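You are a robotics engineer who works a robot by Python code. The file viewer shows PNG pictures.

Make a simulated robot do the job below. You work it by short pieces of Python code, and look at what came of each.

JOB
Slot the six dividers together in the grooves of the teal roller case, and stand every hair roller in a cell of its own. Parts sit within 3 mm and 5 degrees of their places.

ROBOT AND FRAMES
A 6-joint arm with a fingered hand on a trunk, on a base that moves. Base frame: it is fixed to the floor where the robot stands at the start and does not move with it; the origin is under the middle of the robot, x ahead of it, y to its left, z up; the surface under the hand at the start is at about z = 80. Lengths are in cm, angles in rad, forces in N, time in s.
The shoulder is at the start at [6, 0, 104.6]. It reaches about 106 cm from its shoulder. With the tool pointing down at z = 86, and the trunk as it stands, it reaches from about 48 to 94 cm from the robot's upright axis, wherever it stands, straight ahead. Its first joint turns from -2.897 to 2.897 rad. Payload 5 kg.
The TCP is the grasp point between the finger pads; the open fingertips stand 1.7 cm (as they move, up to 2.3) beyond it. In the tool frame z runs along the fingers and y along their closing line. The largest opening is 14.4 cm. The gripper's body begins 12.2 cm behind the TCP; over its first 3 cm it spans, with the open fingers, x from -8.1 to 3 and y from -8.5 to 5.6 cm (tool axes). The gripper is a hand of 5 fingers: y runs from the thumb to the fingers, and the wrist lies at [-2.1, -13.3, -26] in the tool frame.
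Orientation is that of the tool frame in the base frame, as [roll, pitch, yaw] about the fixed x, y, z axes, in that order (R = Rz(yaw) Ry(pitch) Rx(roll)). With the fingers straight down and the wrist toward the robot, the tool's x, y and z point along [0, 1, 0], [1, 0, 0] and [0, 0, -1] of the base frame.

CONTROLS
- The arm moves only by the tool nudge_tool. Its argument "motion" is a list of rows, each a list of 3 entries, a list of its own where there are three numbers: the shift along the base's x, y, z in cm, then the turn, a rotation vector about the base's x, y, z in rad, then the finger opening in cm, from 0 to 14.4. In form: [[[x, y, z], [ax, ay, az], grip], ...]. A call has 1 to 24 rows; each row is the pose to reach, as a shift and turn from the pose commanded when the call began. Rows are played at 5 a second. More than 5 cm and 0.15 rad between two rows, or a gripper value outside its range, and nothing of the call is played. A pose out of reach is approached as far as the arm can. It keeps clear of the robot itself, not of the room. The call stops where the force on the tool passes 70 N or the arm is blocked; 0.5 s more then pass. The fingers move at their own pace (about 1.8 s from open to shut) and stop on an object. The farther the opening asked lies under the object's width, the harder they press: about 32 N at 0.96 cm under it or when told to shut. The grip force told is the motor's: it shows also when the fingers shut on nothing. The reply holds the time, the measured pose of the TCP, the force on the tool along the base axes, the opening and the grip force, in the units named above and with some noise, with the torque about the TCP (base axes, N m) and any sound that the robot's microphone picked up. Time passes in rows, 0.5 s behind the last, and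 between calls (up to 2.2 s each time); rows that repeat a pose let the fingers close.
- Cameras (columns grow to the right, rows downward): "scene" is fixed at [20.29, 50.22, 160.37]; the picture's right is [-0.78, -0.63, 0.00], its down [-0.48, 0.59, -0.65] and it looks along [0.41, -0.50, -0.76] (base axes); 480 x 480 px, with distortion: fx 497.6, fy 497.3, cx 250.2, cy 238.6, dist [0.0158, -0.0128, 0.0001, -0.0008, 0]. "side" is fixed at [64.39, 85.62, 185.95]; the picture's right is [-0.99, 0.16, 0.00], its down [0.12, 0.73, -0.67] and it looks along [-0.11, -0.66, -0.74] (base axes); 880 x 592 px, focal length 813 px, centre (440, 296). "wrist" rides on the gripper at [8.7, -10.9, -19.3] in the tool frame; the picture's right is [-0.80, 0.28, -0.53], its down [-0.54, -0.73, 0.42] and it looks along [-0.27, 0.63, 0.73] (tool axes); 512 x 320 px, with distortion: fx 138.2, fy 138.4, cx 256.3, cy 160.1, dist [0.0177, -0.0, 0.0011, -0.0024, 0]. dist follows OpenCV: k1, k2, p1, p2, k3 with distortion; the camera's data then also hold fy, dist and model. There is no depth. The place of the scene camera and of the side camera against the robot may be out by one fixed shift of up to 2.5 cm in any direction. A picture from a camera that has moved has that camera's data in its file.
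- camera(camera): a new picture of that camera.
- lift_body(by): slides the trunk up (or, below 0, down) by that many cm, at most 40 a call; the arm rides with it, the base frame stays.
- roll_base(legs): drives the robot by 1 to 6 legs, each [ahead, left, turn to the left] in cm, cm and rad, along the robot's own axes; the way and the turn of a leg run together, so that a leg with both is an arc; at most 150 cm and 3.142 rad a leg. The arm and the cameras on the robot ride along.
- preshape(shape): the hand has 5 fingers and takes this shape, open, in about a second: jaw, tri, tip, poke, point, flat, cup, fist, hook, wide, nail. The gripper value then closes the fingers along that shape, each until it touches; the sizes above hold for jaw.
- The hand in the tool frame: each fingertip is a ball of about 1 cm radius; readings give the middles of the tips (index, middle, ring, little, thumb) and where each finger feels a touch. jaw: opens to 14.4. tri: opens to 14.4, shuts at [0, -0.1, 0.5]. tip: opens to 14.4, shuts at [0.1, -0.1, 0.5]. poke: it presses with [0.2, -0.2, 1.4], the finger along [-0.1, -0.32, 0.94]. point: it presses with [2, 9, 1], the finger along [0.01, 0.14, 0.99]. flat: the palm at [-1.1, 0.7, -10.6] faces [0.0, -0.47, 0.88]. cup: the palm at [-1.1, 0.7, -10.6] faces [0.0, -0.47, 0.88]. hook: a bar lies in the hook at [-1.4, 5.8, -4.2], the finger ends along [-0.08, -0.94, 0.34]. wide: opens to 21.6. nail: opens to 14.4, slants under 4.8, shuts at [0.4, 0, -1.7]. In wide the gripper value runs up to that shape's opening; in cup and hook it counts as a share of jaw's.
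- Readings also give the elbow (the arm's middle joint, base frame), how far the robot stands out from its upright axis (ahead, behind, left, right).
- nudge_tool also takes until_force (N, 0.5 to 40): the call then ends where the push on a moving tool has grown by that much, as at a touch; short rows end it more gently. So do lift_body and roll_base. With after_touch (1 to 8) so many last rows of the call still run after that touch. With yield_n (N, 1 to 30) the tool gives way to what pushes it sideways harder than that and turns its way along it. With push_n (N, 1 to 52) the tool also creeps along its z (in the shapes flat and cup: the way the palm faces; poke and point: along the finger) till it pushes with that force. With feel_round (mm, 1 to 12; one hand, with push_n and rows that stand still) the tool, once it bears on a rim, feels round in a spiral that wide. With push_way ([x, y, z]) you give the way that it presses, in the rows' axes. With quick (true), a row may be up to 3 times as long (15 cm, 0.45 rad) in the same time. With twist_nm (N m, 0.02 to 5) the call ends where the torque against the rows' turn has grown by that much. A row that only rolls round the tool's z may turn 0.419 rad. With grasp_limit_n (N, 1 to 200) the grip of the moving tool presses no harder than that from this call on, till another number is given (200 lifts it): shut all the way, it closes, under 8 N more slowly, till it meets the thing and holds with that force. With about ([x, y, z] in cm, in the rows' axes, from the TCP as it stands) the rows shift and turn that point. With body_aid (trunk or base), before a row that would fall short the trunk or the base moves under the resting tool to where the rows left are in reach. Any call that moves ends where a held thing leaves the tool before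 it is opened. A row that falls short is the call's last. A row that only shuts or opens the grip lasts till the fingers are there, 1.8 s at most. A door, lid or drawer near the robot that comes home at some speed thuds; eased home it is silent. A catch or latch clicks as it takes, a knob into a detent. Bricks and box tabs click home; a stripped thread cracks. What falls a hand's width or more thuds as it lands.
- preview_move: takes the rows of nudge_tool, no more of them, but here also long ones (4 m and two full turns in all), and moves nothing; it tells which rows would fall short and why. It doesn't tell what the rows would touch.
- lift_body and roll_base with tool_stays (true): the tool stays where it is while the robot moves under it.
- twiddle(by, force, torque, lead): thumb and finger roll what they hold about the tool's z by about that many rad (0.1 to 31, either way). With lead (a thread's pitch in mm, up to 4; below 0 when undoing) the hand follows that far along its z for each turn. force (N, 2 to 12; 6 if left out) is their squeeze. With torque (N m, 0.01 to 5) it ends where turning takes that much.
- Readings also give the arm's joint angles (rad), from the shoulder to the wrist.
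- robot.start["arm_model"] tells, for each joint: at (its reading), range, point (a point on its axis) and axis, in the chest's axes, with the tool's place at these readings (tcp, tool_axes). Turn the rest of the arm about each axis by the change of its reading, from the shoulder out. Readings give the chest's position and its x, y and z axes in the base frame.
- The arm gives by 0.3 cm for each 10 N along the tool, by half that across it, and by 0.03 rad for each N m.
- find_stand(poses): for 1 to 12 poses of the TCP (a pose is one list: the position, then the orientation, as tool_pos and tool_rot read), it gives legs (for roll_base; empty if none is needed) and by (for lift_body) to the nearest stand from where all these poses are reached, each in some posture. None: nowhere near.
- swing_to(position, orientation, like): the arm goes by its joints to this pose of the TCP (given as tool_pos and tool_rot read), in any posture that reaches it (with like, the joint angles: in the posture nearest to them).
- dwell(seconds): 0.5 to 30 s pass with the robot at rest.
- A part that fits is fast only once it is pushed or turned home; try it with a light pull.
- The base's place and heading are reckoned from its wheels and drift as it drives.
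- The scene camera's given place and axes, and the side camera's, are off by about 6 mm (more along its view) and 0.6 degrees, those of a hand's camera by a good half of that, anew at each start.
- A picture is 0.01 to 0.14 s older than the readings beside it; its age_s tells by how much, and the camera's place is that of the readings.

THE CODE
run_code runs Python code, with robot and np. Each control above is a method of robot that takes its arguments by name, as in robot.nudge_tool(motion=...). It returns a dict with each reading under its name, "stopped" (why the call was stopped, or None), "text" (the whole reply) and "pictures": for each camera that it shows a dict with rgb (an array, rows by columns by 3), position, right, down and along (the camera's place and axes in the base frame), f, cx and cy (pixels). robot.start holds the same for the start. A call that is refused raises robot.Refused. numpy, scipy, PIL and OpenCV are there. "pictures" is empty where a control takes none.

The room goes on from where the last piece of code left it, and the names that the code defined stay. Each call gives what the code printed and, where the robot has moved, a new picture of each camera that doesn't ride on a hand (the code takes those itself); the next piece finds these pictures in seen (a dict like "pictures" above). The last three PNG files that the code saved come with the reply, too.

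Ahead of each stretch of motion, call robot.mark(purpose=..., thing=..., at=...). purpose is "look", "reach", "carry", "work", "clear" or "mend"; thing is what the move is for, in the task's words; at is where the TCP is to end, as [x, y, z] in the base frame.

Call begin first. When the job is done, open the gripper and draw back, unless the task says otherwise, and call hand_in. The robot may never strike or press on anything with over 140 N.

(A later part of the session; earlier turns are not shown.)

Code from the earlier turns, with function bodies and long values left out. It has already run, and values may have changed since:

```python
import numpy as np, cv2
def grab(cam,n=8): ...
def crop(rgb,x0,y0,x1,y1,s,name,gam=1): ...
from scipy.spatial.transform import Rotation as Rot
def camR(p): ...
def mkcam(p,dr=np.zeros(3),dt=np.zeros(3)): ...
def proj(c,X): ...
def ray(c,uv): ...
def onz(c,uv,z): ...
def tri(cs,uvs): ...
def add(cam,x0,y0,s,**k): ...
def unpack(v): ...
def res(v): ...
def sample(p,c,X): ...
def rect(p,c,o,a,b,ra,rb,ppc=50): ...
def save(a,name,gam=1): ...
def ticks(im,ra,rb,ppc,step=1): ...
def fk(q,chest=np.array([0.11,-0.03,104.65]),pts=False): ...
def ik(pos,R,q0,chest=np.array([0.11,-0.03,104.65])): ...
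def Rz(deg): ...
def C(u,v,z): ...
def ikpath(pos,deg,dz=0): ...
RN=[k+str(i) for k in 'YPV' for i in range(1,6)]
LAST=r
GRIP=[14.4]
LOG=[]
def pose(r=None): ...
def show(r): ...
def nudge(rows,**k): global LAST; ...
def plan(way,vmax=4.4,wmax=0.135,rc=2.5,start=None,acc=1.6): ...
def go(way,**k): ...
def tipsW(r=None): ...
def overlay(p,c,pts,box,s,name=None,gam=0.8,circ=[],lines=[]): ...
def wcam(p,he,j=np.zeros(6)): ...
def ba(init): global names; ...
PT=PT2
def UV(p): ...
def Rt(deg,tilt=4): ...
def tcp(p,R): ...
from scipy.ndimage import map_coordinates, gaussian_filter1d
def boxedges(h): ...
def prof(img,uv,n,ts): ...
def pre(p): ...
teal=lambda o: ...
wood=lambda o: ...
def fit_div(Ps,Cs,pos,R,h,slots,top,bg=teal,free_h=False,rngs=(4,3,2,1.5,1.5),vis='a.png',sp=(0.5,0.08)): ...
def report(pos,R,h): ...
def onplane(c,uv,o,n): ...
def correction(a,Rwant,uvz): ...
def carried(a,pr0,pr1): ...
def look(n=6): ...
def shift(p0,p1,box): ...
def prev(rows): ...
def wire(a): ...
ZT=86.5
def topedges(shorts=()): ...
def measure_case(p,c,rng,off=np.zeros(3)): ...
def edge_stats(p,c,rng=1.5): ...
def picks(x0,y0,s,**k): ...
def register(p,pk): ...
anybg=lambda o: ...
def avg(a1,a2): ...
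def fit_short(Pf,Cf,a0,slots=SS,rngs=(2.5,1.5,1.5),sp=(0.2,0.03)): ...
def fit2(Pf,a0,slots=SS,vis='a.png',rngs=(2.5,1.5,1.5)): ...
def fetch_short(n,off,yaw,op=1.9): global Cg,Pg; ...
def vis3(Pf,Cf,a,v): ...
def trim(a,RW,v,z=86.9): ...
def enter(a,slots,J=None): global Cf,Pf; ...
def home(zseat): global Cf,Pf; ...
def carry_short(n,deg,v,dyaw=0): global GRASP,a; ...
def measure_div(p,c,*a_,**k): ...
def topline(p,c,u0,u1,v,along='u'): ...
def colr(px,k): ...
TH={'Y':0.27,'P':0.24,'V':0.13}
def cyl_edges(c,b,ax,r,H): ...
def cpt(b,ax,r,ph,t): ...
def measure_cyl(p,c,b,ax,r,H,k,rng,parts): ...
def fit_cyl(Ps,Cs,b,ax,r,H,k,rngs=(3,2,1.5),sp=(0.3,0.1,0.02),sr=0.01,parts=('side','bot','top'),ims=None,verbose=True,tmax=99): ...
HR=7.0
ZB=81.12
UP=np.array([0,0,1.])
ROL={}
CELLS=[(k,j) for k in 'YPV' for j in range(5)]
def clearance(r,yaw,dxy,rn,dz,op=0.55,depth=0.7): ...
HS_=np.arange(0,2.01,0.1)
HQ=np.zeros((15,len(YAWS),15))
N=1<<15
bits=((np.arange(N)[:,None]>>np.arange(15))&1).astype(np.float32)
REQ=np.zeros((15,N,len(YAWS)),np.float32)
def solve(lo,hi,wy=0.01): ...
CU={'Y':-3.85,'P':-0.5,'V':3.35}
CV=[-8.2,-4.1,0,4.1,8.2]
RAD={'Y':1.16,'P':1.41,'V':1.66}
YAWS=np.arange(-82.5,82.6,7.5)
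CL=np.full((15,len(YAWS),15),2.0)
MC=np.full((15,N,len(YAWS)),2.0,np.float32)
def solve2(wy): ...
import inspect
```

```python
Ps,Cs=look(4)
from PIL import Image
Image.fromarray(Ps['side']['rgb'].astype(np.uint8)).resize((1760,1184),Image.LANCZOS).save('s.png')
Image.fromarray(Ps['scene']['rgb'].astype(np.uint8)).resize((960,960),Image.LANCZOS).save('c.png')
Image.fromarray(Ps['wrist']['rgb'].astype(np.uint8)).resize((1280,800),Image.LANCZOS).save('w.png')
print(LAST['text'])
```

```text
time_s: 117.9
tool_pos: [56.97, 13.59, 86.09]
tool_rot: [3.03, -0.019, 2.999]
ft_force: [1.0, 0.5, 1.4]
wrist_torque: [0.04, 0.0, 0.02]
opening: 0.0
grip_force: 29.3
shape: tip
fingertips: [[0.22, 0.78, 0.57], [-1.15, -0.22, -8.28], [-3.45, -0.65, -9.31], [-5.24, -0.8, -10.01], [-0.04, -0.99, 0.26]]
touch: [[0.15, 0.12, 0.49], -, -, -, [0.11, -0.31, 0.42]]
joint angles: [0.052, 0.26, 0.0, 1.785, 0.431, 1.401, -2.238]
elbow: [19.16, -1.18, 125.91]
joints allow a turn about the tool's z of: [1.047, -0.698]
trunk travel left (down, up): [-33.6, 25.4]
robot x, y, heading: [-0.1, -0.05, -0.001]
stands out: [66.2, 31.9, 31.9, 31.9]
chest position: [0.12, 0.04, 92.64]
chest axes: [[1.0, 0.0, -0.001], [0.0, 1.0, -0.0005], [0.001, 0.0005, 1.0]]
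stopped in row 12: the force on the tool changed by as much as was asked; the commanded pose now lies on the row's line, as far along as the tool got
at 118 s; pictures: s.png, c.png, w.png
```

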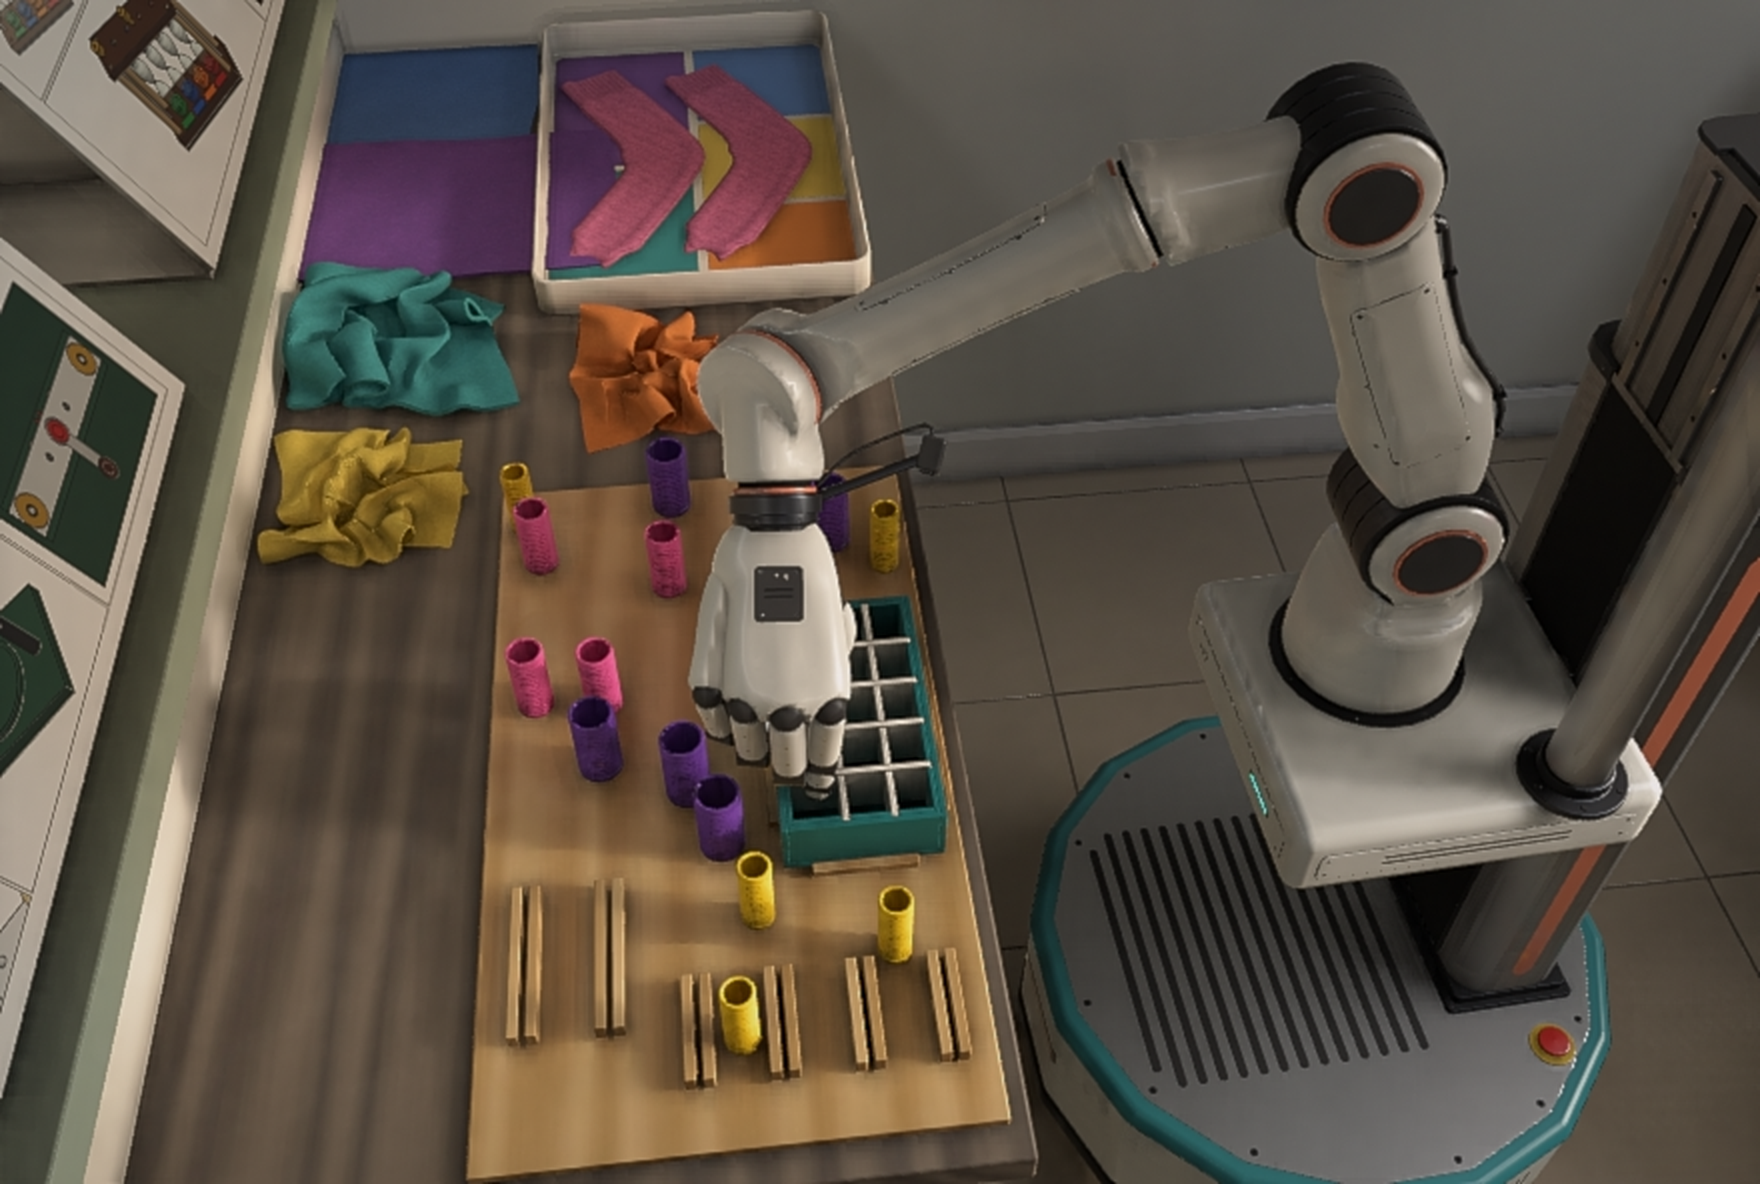

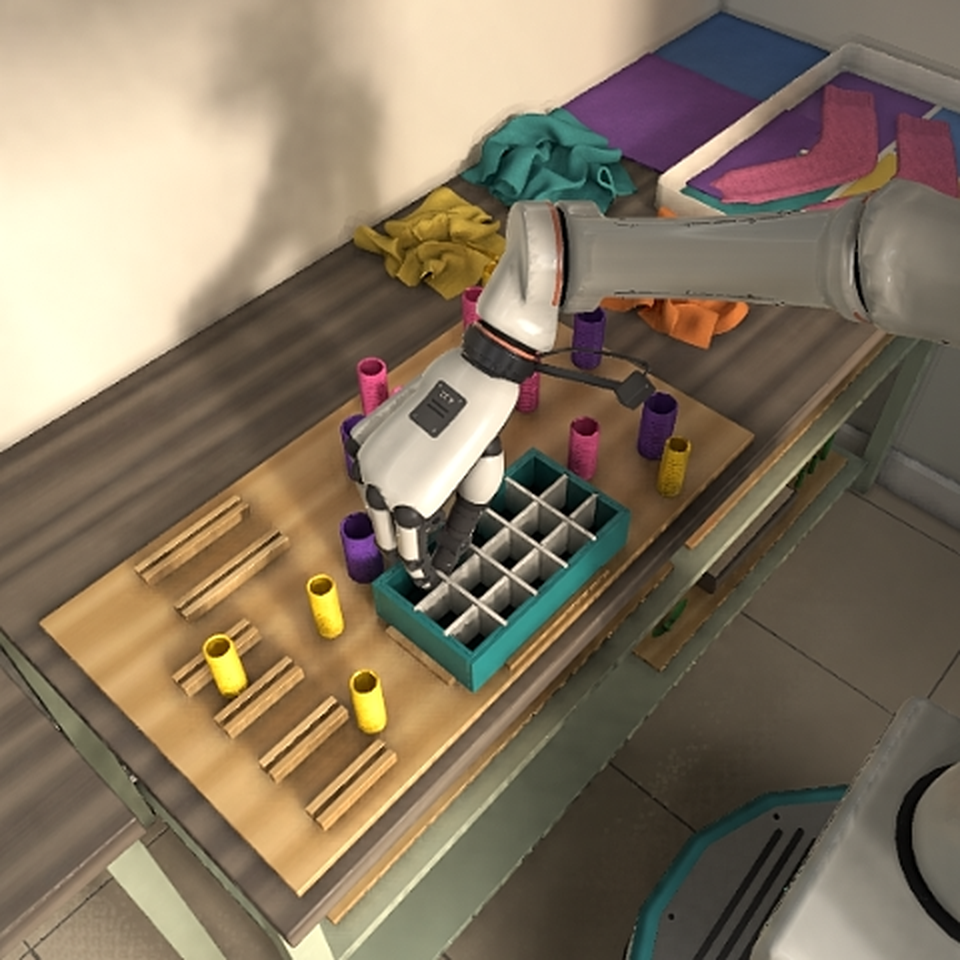

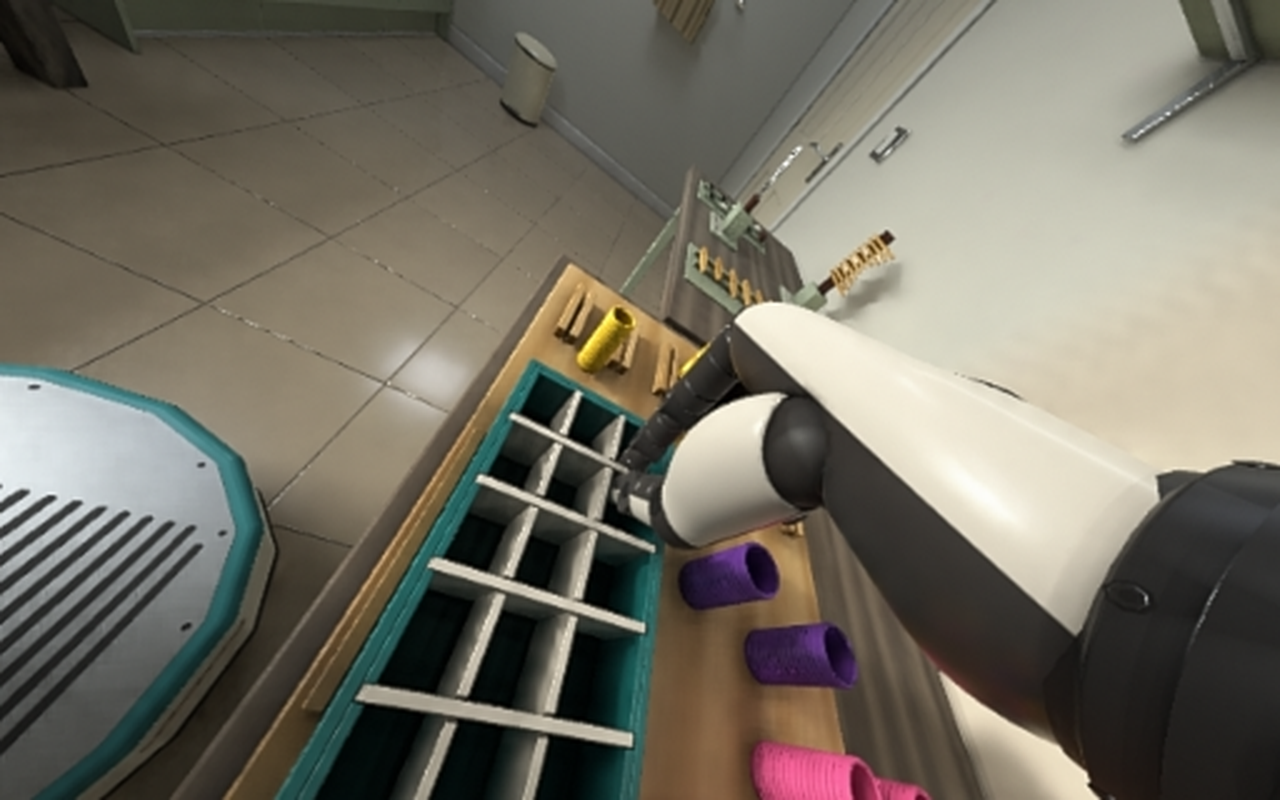

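```python
import itertools, random
print({k:UV(v).round(2) for k,v in PT.items()})
POS={k:(0.5*(UV(PT[k])[:2]+UV(ROL[k])[:2]) if k in PT else UV(ROL[k])[:2]) for k in RN}
SEQ0=[('Y',2,-15),('V',2,-15),('P',2,-60),('P',3,-7.5),('P',1,-7.5),('Y',1,-52.5),('V',3,-45),('Y',3,52.5),('V',1,45),('P',4,7.5),('P',0,7.5),('Y',4,52.5),('V',0,45),('V',4,-45),('Y',0,-52.5)]
YS=np.arange(-60,61,7.5)
# pairwise tables
PKC={(a,b):np.array([clearance(RAD[a[0]],y,POS[b]-POS[a],RAD[b[0]],0,op=1.6) for y in YS]) for a in RN for b in RN if a!=b and np.linalg.norm(POS[a]-POS[b])<9}
cells=[(k,j) for k in 'YPV' for j in range(5)]
cpos=lambda c:np.array([CU[c[0]],CV[c[1]]])
PLC={(a,b):np.array([clearance(RAD[a[0]],y,cpos(b)-cpos(a),RAD[b[0]],0.05) for y in YS]) for a in cells for b in cells if a!=b and np.linalg.norm(cpos(a)-cpos(b))<9}
PKcell={(a,b):np.array([clearance(RAD[a[0]],y,cpos(b)-POS[a],RAD[b[0]],-0.83,op=1.6) for y in YS]) for a in RN for b in cells if np.linalg.norm(POS[a]-cpos(b))<10}
def cost(order,rol,detail=False):
    done=[];left=set(RN);cur=np.array([3.4,6.1]);D=np.abs(YS-84)*0.25;tot=0;back=[];info=[]
    for c,a in zip(order,rol):
        left.discard(a)
        pk=np.full(len(YS),3.)
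        for b in left:
            if (a,b) in PKC: pk=np.minimum(pk,PKC[a,b])
        for b in done:
            if (a,b) in PKcell: pk=np.minimum(pk,PKcell[a,b])
        pl=np.full(len(YS),3.)
        for b in done:
            if (c,b) in PLC: pl=np.minimum(pl,PLC[c,b])
        pen=np.where(pk<0.9,(0.9-pk)*100,0)+np.abs(YS)*0.02
        if POS[a][1]<-15 and POS[a][0]>10: pen=pen+np.where(YS>5,200,0)
        T=np.abs(YS[:,None]-YS[None])*0.08
        M=D[:,None]+T; back.append(M.argmin(0)); D=M.min(0)+pen
        pen2=np.where(pl<0.2,300+(0.2-pl)*300,0)+np.where(pl<0.8,(0.8-pl)*25,0)+np.abs(YS)*0.02
        M=D[:,None]+T; back.append(M.argmin(0)); D=M.min(0)+pen2
        tot+=np.linalg.norm(POS[a]-cur)+np.linalg.norm(POS[a]-cpos(c)); cur=cpos(c); done.append(c); info.append((pk,pl))
    if detail:
        i=D.argmin(); ys=[]
        for b in back[::-1]: ys.append(i); i=b[i]
        ys=ys[::-1]
        return [(a,c,YS[ys[2*n]],YS[ys[2*n+1]],round(info[n][0][ys[2*n]],2),round(info[n][1][ys[2*n+1]],2)) for n,(a,c) in enumerate(zip(rol,order))]
    return tot*0.5+D.min()
best=None
import time; t0=time.time()
for trial in range(4):
    random.seed(trial)
    order=[(k,j if trial%2 else 4-j) for k,j,_ in SEQ0]; pool={k:[n for n in RN if n[0]==k] for k in 'YPV'}
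    for k in pool: random.shuffle(pool[k])
    rol=[pool[c[0]].pop() for c in order]; cb=cost(order,rol); N=9000
    for it in range(N):
        Tm=6*(1-it/N)+0.1; o=order[:];r=rol[:]; i,j=random.sample(range(15),2); m=random.random()
        if m<0.35:
            if r[i][0]!=r[j][0]: continue
            r[i],r[j]=r[j],r[i]
        elif m<0.5:
            if r[i][0]!=r[j][0]: continue
            o[i],o[j]=o[j],o[i]
        else: o.insert(j,o.pop(i)); r.insert(j,r.pop(i))
        c_=cost(o,r)
        if c_<cb or random.random()<np.exp((cb-c_)/Tm): order,rol,cb=o,r,c_
    print(trial,round(cb,1),time.time()-t0)
    if best is None or cb<best[0]: best=(cb,order,rol)
PLAN=cost(best[1],best[2],True)
for q in PLAN: print(q)
```

```text
{'FR': array([  5.97, -10.85,  86.49]), 'NR': array([ -6.01, -10.91,  86.47]), 'FL': array([ 6.07, 10.83, 86.44]), 'NL': array([-5.98, 10.76, 86.5 ]), 'FLb': array([ 5.99, 10.94, 81.77]), 'NLb': array([-6.05, 10.86, 81.56]), 'n1': array([-5.38, -6.1 , 86.5 ]), 'n2': array([-5.38, -2.05, 86.49]), 'n3': array([-5.39,  2.02, 86.5 ]), 'n4': array([-5.34,  6.12, 86.49]), 'f1': array([ 5.35, -6.07, 86.53]), 'f2': array([ 5.34, -2.01, 86.53]), 'f3': array([ 5.37,  2.09, 86.53]), 'f4': array([ 5.37,  6.18, 86.54]), 'lf': array([ 1.31, 10.17, 86.51]), 'ln': array([-2.26, 10.2 , 86.51]), 'rf': array([  1.25, -10.25,  86.5 ]), 'rn': array([ -2.25, -10.25,  86.5 ]), 'Y1': array([ 26.06, -27.33,  88.13]), 'P1': array([ 24.58, -22.66,  88.1 ]), 'V1': array([ 13.08, -28.68,  88.14]), 'P2': array([ 13.65, -18.74,  88.11]), 'V2': array([ -0.59, -22.79,  88.15]), 'Y2': array([ -5.05, -19.44,  88.12]), 'P3': array([  3.04, -15.28,  88.11]), 'P4': array([24.64, -7.  , 88.11]), 'P5': array([19.23, -6.46, 88.1 ]), 'V3': array([19.5 , -0.33, 88.15]), 'V4': array([12.83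,  2.84, 88.14]), 'V5': array([10.45,  8.21, 88.13]), 'Y4': array([-1.32, 18.42, 88.12]), 'Y5': array([ 9.91, 24.23, 88.12]), 'Y3': array([ 8.22, 14.6 , 88.13]), 'S2r': array([ 1.41, 18.01, 85.72]), 'S2l': array([ 1.48, 28.99, 85.73]), 'S1r': array([-4.37, 18.  , 85.73]), 'S1l': array([-4.29, 28.97, 85.72]), 'S2b': array([ 1.36, 28.89, 81.38]), 'S1b': array([-4.44, 28.87, 81.25]), 'BNL': array([-7.38, 31.82, 81.13]), 'BNR': array([ -7.46, -31.76,  81.12]), 'BFL': array([28.34, 31.76, 81.12]), 'L1r': array([24.91,  6.66, 85.72]), 'L1l': array([24.96, 27.25, 85.7 ]), 'L2r': array([18.92,  6.71, 85.73]), 'L2l': array([19.  , 27.29, 85.69]), 'L1b': array([24.83, 27.25, 81.32]), 'L2b': array([18.92, 27.2 , 81.32]), 'S4r': array([12.97, 18.  , 85.76]), 'S4l': array([12.98, 28.9 , 85.72]), 'S3r': array([ 7.23, 17.97, 85.72]), 'S3l': array([ 7.21, 28.96, 85.72]), 'S4b': array([12.82, 28.88, 81.42]), 'S3b': array([ 7.19, 28.84, 81.09]), 'V5n': array([10.45,  8.21, 88.13])}
0 477.4 4.820862293243408
1 476.5 9.666855096817017
2 477.7 16.903391361236572
3 481.9 23.15866708755493
('Y5', ('Y', 3), np.float64(60.0), np.float64(60.0), np.float64(3.0), np.float64(3.0))
('P4', ('P', 3), np.float64(60.0), np.float64(60.0), np.float64(2.67), np.float64(0.91))
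('V5', ('V', 3), np.float64(60.0), np.float64(60.0), np.float64(2.02), np.float64(1.07))
('P1', ('P', 2), np.float64(0.0), np.float64(0.0), np.float64(2.82), np.float64(1.42))
('P5', ('P', 4), np.float64(0.0), np.float64(0.0), np.float64(3.0), np.float64(1.42))
('Y4', ('Y', 4), np.float64(0.0), np.float64(52.5), np.float64(3.0), np.float64(0.28))
('V3', ('V', 2), np.float64(45.0), np.float64(45.0), np.float64(3.0), np.float64(0.23))
('V4', ('V', 4), np.float64(0.0), np.float64(-45.0), np.float64(1.89), np.float64(0.23))
('Y3', ('Y', 2), np.float64(-45.0), np.float64(-52.5), np.float64(3.0), np.float64(0.28))
('P2', ('P', 1), np.float64(-15.0), np.float64(-15.0), np.float64(3.0), np.float64(1.03))
('Y1', ('Y', 1), np.float64(-15.0), np.float64(-52.5), np.float64(3.0), np.float64(0.28))
('V1', ('V', 1), np.float64(0.0), np.float64(45.0), np.float64(3.0), np.float64(0.23))
('P3', ('P', 0), np.float64(7.5), np.float64(7.5), np.float64(3.0), np.float64(1.0))
('V2', ('V', 0), np.float64(7.5), np.float64(45.0), np.float64(1.71), np.float64(0.23))
('Y2', ('Y', 0), np.float64(0.0), np.float64(-52.5), np.float64(3.0), np.float64(0.28))
at 118 s; pictures: none, as the robot has not moved
```

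```python
for r in LOG:
    if r['shape']=='tip' and r['opening']>1.0: print(r['opening'],r['fingertips'][0],r['fingertips'][4])
TILT=4; ZP=87.45
def pickpose(name,yaw):
    R=Rt(yaw,TILT); return tcp(C(*POS[name],ZP),R),R
name,cell,y1,y2=PLAN[0][:4]
pg,Rg=pickpose(name,y1); p0,Rn=pose()
robot.mark(purpose='clear',thing='divider',at=[float(x) for x in p0+[0,0,6]])
nudge([[[0,0,0.03],[0,0,0],0.9]])
p0,Rn=pose()
op=2*RAD[name[0]]+2.0
way=[(p0+[0,0,3.5],None,0.9),(p0+[0,0.3,8],None,1.5),(pg+[0,0,6.5],Rg,op),(pg,None,op)]
rows=plan(way,vmax=4.2,acc=1.2,rc=1.5); print(len(rows),pg)
if prev(rows):
    robot.mark(purpose='reach',thing='hair roller',at=[float(x) for x in pg])
    nudge(rows)
    Ps,Cs=look(5); ims=[]
    b,ax,r,st=fit_cyl(Ps,Cs,C(*POS[name],ZB),UP,RAD[name[0]],HR,name[0],sp=(0.3,0.05,0.005),ims=ims)
    T=tipsW(); print('tips',UV(T[0]).round(2),UV(T[4]).round(2),'mid',UV((T[0]+T[4])/2).round(2),'want',POS[name].round(2))
    ims2=[]
    for n in Cs:
        m=proj(Cs[n],(T[0]+T[4])/2).astype(int); W=35 if n!='wrist' else 45
        ims2.append(cv2.resize(overlay(Ps[n],Cs[n],[],(m[0]-W,m[1]-W,m[0]+W,m[1]+W),7,circ=[(T[0],1.0),(T[4],1.0)]),(420,420),interpolation=cv2.INTER_AREA))
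    Image.fromarray(np.vstack([np.hstack(ims),np.hstack(ims2)])).save('a.png')
```

```text
2.03 [0.06, 2.14, 0.59] [0.03, -2.33, 0.41]
1.86 [0.05, 1.76, 0.54] [0.01, -2.03, 0.47]
1.73 [0.08, 1.89, 0.64] [0.05, -2.09, 0.32]
1.24 [0.18, 1.46, 0.5] [-0.01, -1.61, 0.36]
2.07 [0.12, 1.94, 0.53] [0.02, -2.11, 0.44]
1.8 [0.15, 1.86, 0.63] [0.03, -2.03, 0.42]
1.11 [0.12, 1.49, 0.63] [-0.03, -1.6, 0.39]
1.75 [0.0, 1.73, 0.46] [0.01, -2.01, 0.38]
1.01 [0.2, 1.16, 0.39] [0.0, -1.28, 0.39]
1.27 [0.08, 1.8, 0.6] [-0.05, -2.03, 0.53]
t 119.4 pos [56.97, 13.59, 86.07] rot [3.03, -0.019, 2.999] F [-0.2, 0.0, 0.4] T [0.01, 0.02, -0.03] open 0.83 grip 0.0 stop None
   idx [0.23, 1.38, 0.57] thumb [-0.01, -1.52, 0.43] q [0.052, 0.26, 0.0, 1.787, 0.433, 1.401, -2.238] chest z 92.64
   > joints allow a turn about the tool's z of: [1.047, -0.698]
11 [64.55 31.58 87.94]
every row is in reach
t 122.0 pos [64.32, 31.69, 88.04] rot [3.077, -0.006, 2.573] F [-0.1, 1.1, 0.5] T [0.01, -0.02, 0.01] open 4.18 grip 0.0 stop None
   idx [0.05, 3.06, 0.61] thumb [-0.01, -3.27, 0.35] q [-0.33, 0.34, 0.0, 1.611, 0.452, 0.836, -1.299] chest z 92.64
   > joints allow a turn about the tool's z of: [0.349, -1.396]
Y bottom [ 9.95 24.18 81.51] top [ 9.95 24.17 88.51] r 1.167 {'side': (9, 0.15), 'scene': (39, 0.24), 'wrist': (16, 0.47)}
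tips [11.4  27.01 87.63] [ 8.27 21.5  87.48] mid [ 9.83 24.26 87.55] want [ 9.95 24.21]
at 122 s; pictures: scene, side, a.png
```

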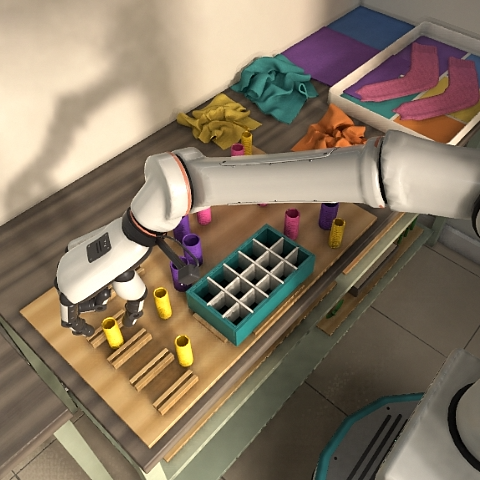

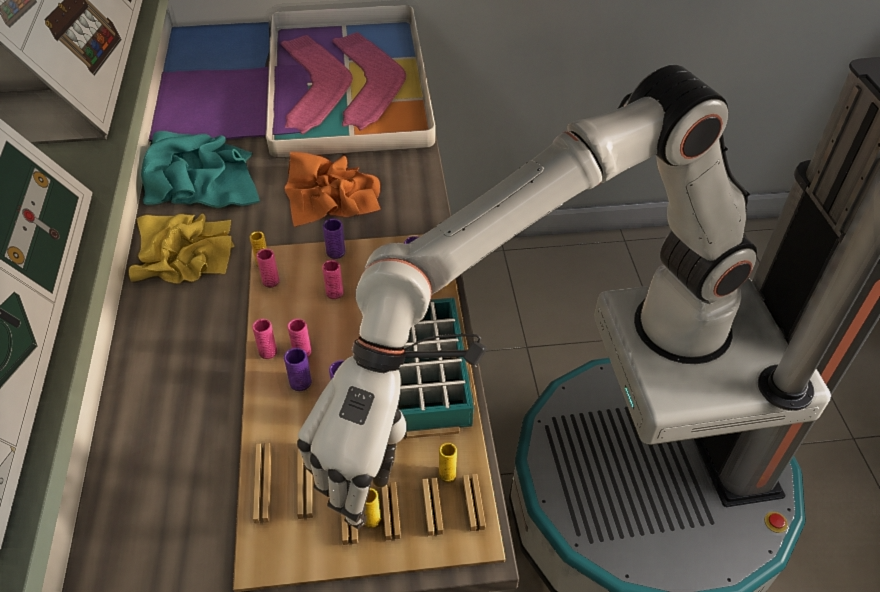

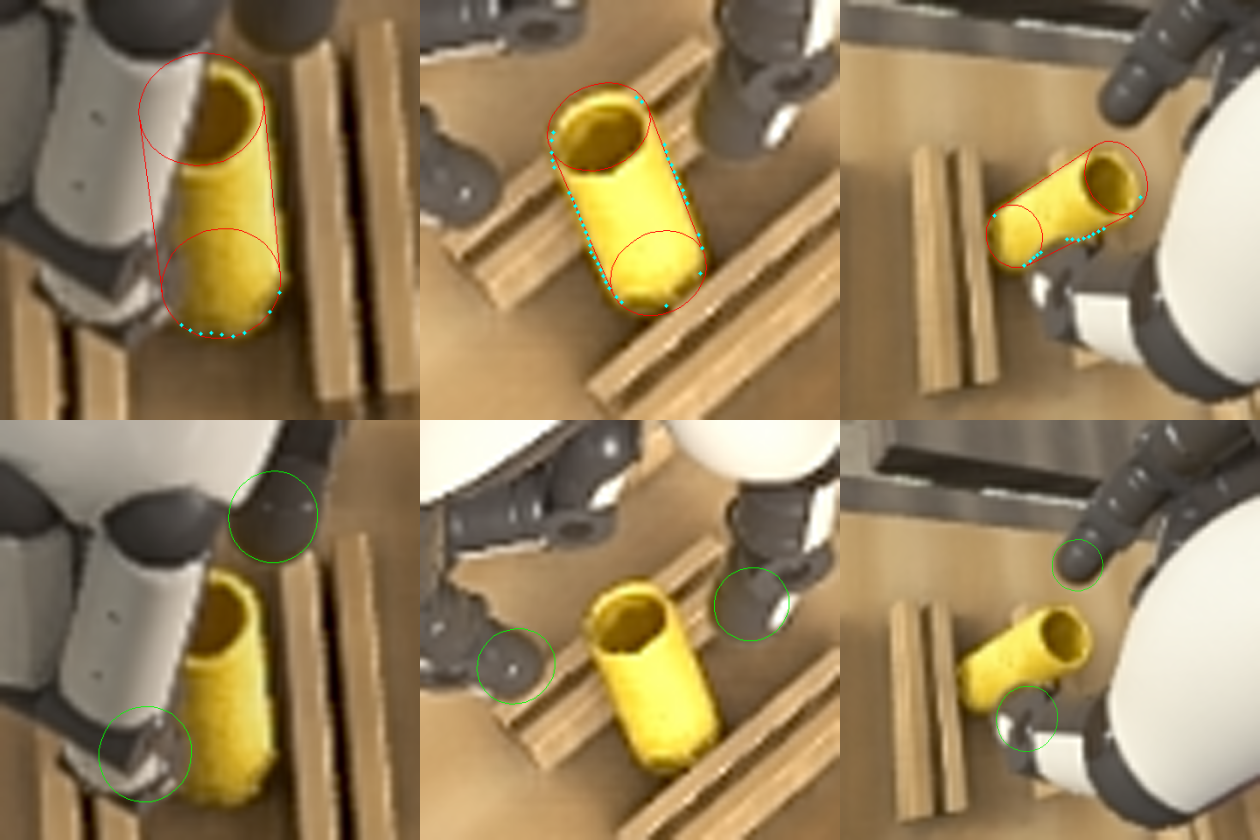

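```python
PINR=np.array([0.05,-0.1,0.48])
def mid(): T=tipsW(); return (T[0]+T[4])/2
def close_on(name,lim=8):
    d=C(*POS[name],ZP)-mid()
    if np.linalg.norm(d)>0.6: raise Exception('far off %s'%d)
    rows=[]
    if np.linalg.norm(d)>0.12: rows=[[d*0.8,[0,0,0],GRIP[0]-0.6]]
    else: d=d*0
    rows+=[[d*0.8,[0,0,0],0]]
    r=nudge(rows,grasp_limit_n=lim)
    p,R=pose(); m=mid()
    HOLD['b']=R.T@(C(*POS[name],ZB)-p); HOLD['ax']=R.T@UP; HOLD['zp']=p[2]; HOLD['k']=name[0]
    T=tipsW(); print('tips',UV(T[0]).round(2),UV(T[4]).round(2),'mid',UV(m).round(2),'want',POS[name].round(2))
    return r
HOLD={}
close_on(name)
Ps,Cs=look(5); ims=[]
b,ax,r,st=fit_cyl(Ps,Cs,C(*POS[name],ZB),UP,RAD[name[0]],HR,name[0],sp=(0.3,0.05,0.02),ims=ims)
Image.fromarray(np.hstack(ims)).save('a.png')
```

```text
t 123.7 pos [64.53, 31.66, 87.96] rot [3.077, -0.005, 2.573] F [-0.1, -0.2, 0.0] T [-0.01, 0.0, 0.02] open 2.02 grip 7.9 stop None
   idx [0.11, 1.86, 0.59] thumb [0.0, -2.13, 0.36] q [-0.326, 0.344, 0.0, 1.607, 0.454, 0.838, -1.302] chest z 92.64
   > touch: [[0.16, 1.15, 0.52], -, -, -, [0.0, -1.17, 0.41]]
   > joints allow a turn about the tool's z of: [0.349, -1.396]
tips [10.96 25.98 87.49] [ 9.04 22.47 87.46] mid [10.   24.23 87.48] want [ 9.95 24.21]
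Y bottom [ 9.97 24.14 81.12] top [10.24 24.3  88.11] r 1.16 {'side': (7, 0.49), 'scene': (39, 0.29), 'wrist': (15, 0.25)}
at 124 s; pictures: scene, side, a.png
```

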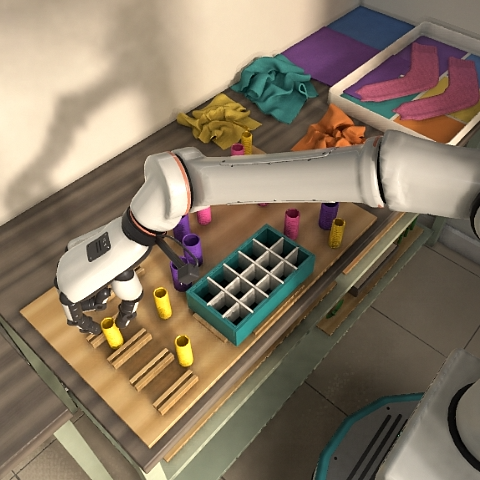

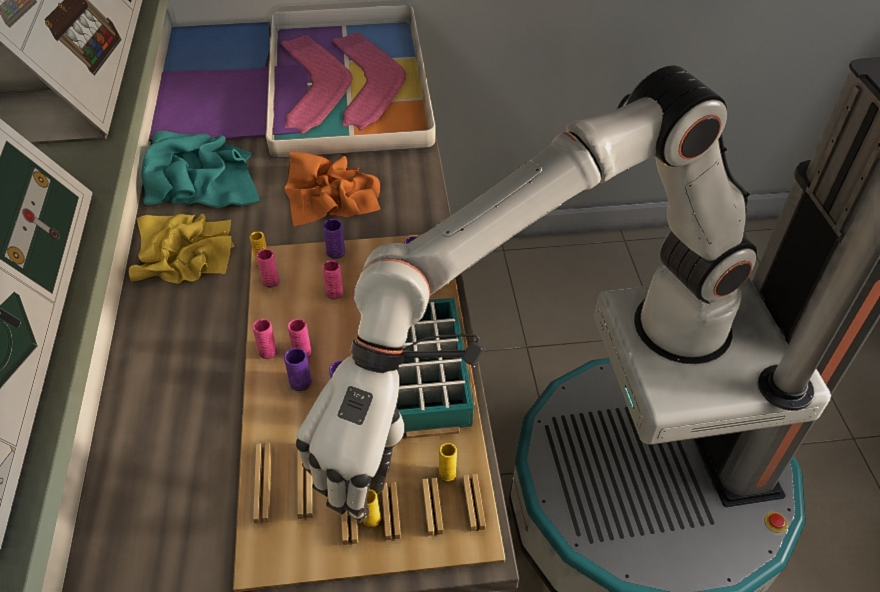

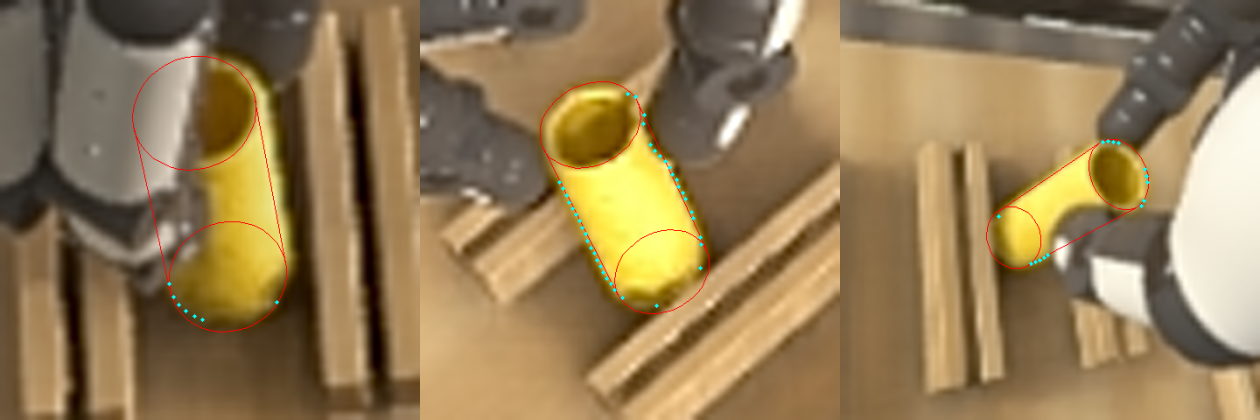

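```python
def held():
    p,R=pose(); return p+R@HOLD['b'],R@HOLD['ax']
def carry(cell,yaw,zb=89.6,zh=87.3,lift=4.0,doit=True):
    p,R=pose(); R2=Rt(yaw,TILT)
    # keep the same lean as at the pick, turn only about the vertical
    dy=Rot.from_matrix(R2@R.T).as_rotvec()[2]; R2=Rot.from_rotvec([0,0,dy]).as_matrix()@R
    ph=C(CU[cell[0]],CV[cell[1]],zh)-R2@HOLD['b']
    zt=HOLD['zp']+(zb-ZB)
    e=ph[:2]-p[:2]; L=np.linalg.norm(e); e=e/L
    way=[(p+[0,0,lift],None,None),(np.r_[p[:2]+e*0.8,zt+0.3],None,None),(np.r_[ph[:2]-e*0.3,zt+0.3],R2,None),(ph,None,None)]
    rows=plan(way,vmax=4.0,acc=1.1,rc=1.5)
    print('rows',len(rows))
    assert len(rows)<=24
    if not prev(rows) or not doit: return False
    robot.mark(purpose='carry',thing='hair roller',at=[float(x) for x in ph+[0,0,-(zh-81.95)]])
    nudge(rows); return True
def measure(cell,n=6,sp=(0.3,0.1,0.05),name='a.png'):
    global Ps,Cs
    Ps,Cs=look(n); ims=[]; k=HOLD['k']; b0,a0=held(); print('expected bottom',UV(b0).round(2),'top',UV(b0+HR*a0).round(2),'cell',CU[cell[0]],CV[cell[1]])
    b,ax,r,st=fit_cyl(Ps,Cs,b0,a0,RAD[k],HR,k,sp=sp,ims=ims)
    Image.fromarray(np.hstack(ims)).save(name)
    return b,ax,st
if carry(cell,y2): b,ax,st=measure(cell)
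```

```text
rows 12
every row is in reach
t 126.5 pos [49.88, 12.1, 94.1] rot [3.075, -0.006, 2.573] F [0.4, 1.1, -0.6] T [0.01, 0.01, 0.01] open 1.87 grip 8.9 stop None
   idx [0.14, 2.01, 0.56] thumb [-0.05, -1.98, 0.5] q [0.047, -0.185, 0.0, 2.068, 0.421, 1.173, -1.702] chest z 92.64
   > touch: [[0.14, 1.17, 0.51], -, -, -, [0.0, -1.07, 0.47]]
   > joints allow a turn about the tool's z of: [0.698, -1.222]
expected bottom [-3.88  4.08 87.26] top [-3.88  4.06 94.26] cell -3.85 4.1
Y bottom [-3.77  4.26 87.67] top [-3.88  4.5  94.67] r 1.148 {'side': (9, 0.2), 'scene': (29, 0.18), 'wrist': (15, 0.16)}
at 126 s; pictures: scene, side, a.png
```

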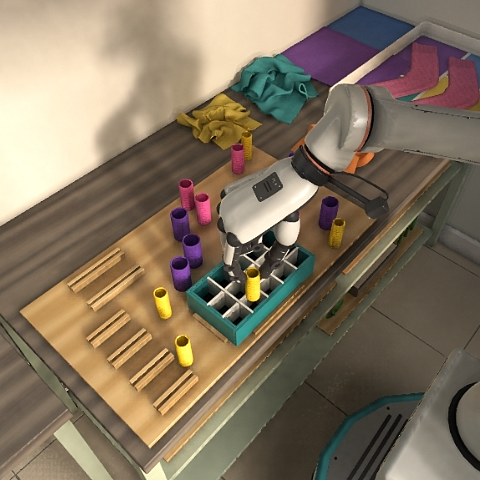

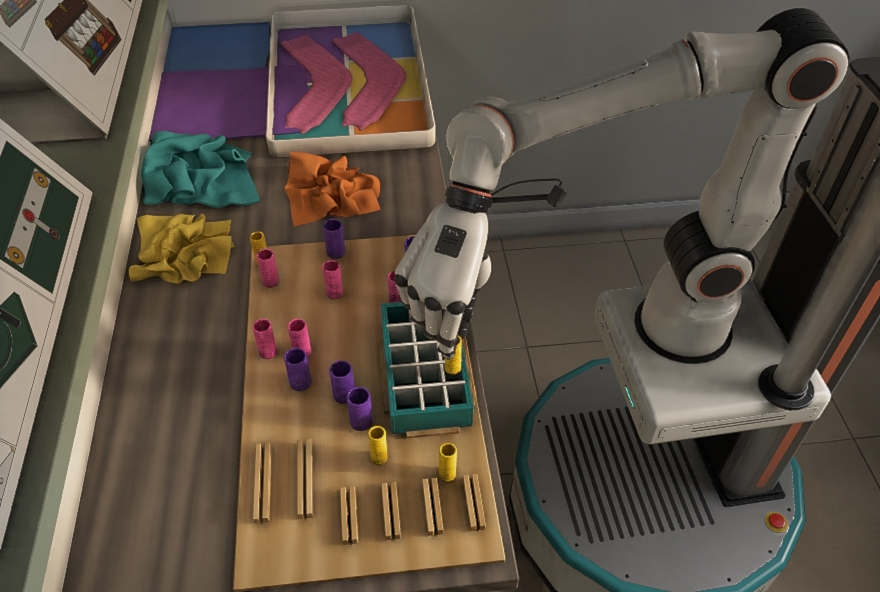

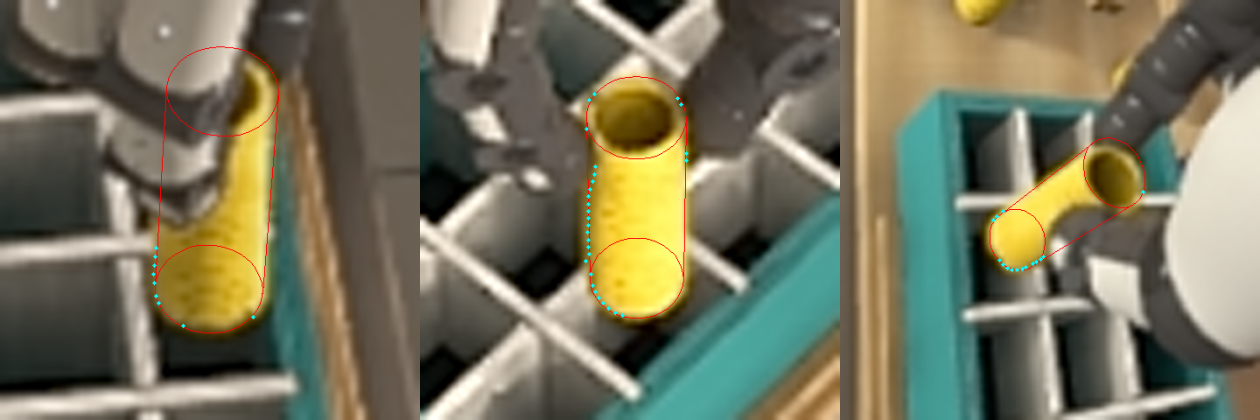

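```python
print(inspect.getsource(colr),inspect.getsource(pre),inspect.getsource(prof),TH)
def show_cyl(Ps,Cs,b,ax,r,name,extra=[],W=28,S=600):
    ims=[]
    for n in Cs:
        T=np.linspace(0,2*np.pi,60); E=cyl_edges(Cs[n],b,ax,r,HR)
        Ls=[cpt(b,ax,r,T,0*T),cpt(b,ax,r,T,0*T+HR)]+[cpt(b,ax,r,[E[j][0]]*2,[0,HR]) for j in (0,22)]+extra
        m=proj(Cs[n],b+ax*HR*.35).astype(int); w=W if n!='wrist' else W+4
        ims.append(cv2.resize(overlay(Ps[n],Cs[n],[],(m[0]-w,m[1]-w,m[0]+w,m[1]+w),11,lines=Ls),(S,S),interpolation=cv2.INTER_AREA))
    Image.fromarray(np.hstack(ims)).save(name)
CW={'Y':2.7,'P':3.2,'V':3.7}
def cellbox(cell,z=ZT):
    u,v=CU[cell[0]],CV[cell[1]]; a=CW[cell[0]]/2; b=1.85
    return np.array([C(u+s*a,v+t*b,z) for s,t in [(1,1),(1,-1),(-1,-1),(-1,1),(1,1)]])
b0,a0=held(); show_cyl(Ps,Cs,b0,a0,1.16,'a.png',[cellbox(cell)])
for n in Cs:
    print(n,[pre(Ps[n])[int(q[1]),int(q[0])].round() for q in [proj(Cs[n],b0+a0*t) for t in (0.2,1,2,3)]])
```

```text
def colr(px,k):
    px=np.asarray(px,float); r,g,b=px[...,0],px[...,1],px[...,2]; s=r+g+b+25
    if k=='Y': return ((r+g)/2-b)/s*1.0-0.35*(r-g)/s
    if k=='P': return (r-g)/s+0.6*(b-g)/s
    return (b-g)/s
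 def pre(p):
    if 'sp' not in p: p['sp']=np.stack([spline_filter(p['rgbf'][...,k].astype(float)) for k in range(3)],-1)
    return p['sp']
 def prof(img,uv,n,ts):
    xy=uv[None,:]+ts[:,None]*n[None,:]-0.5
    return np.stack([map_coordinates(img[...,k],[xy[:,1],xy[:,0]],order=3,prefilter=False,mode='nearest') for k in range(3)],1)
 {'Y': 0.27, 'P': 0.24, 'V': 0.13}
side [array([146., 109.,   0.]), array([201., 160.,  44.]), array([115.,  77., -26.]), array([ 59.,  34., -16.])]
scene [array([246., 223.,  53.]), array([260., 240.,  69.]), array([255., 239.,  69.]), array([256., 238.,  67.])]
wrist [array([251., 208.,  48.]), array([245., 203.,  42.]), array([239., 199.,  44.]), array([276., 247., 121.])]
at 126 s; pictures: a.png
```

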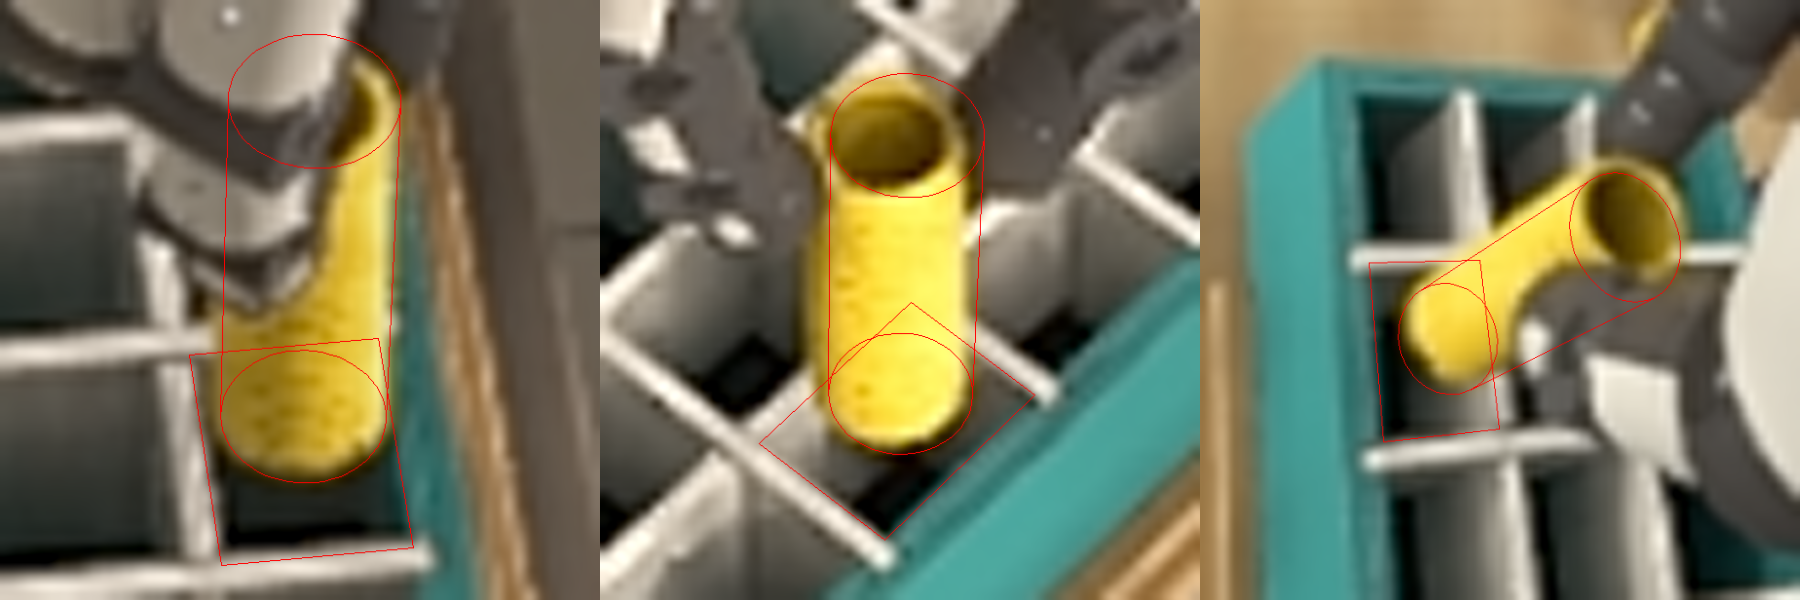

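```python
def measure_cyl(p,c,b,ax,r,H,k,rng,parts):
    img=pre(p); out=[]; H_,W_=img.shape[:2]
    for ph,t,tag in cyl_edges(c,b,ax,r,H):
        if tag not in parts: continue
        X=cpt(b,ax,r,ph,t); uv=proj(c,X)
        if not(8<uv[0]<W_-8 and 8<uv[1]<H_-8): continue
        d=proj(c,cpt(b,ax,r,ph,t+.01) if tag=='side' else cpt(b,ax,r,ph+.01,t))-uv; d/=np.linalg.norm(d); n=np.array([-d[1],d[0]])
        if n@(uv-proj(c,b+t*ax))<0: n=-n
        ts=np.arange(-rng-2.5,rng+2.51,0.1); pr=prof(img,uv,n,ts); cs=colr(pr,k)
        lin={'Y':(pr[:,0]+pr[:,1])/2-pr[:,2],'P':pr[:,0]-pr[:,1]+0.6*(pr[:,2]-pr[:,1]),'V':pr[:,2]-pr[:,1]}[k]
        sig=-np.gradient(gaussian_filter1d(lin,3),0.1); sig[:25]=0; sig[-25:]=0; i=int(np.argmax(sig))
        if i<=25 or i>=len(ts)-26 or sig[i]<7: continue
        if cs[i-15]<TH[k]*0.9 or lin[i+22]>0.55*lin[i-18]: continue
        w=sig[i-10:i+11].clip(0)**2; o=(ts[i-10:i+11]*w).sum()/w.sum()
        out.append((ph,t,uv+o*n,n,tag))
    return out
def measure(cell,n=6,sp=(0.3,0.3,0.05),name='a.png',new=True,use=('side','scene')):
    global Ps,Cs
    if new: Ps,Cs=look(n)
    ims=[]; k=HOLD['k']; b0,a0=held(); print('expected bottom',UV(b0).round(2),'top',UV(b0+HR*a0).round(2),'cell',CU[cell[0]],CV[cell[1]])
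    b,ax,r,st=fit_cyl(Ps,{c:Cs[c] for c in use},b0,a0,RAD[k],HR,k,sp=sp,ims=ims)
    show_cyl(Ps,Cs,b,ax,RAD[k],'b.png',[cellbox(cell)],S=500)
    Image.fromarray(np.hstack(ims)).save(name)
    return b,ax,st
b,ax,st=measure(cell,new=False)
```

```text
expected bottom [-3.88  4.08 87.26] top [-3.88  4.06 94.26] cell -3.85 4.1
Y bottom [-3.77  4.17 87.59] top [-3.84  4.48 94.59] r 1.159 {'side': (19, 0.11), 'scene': (52, 0.14)}
at 126 s; pictures: b.png, a.png
```

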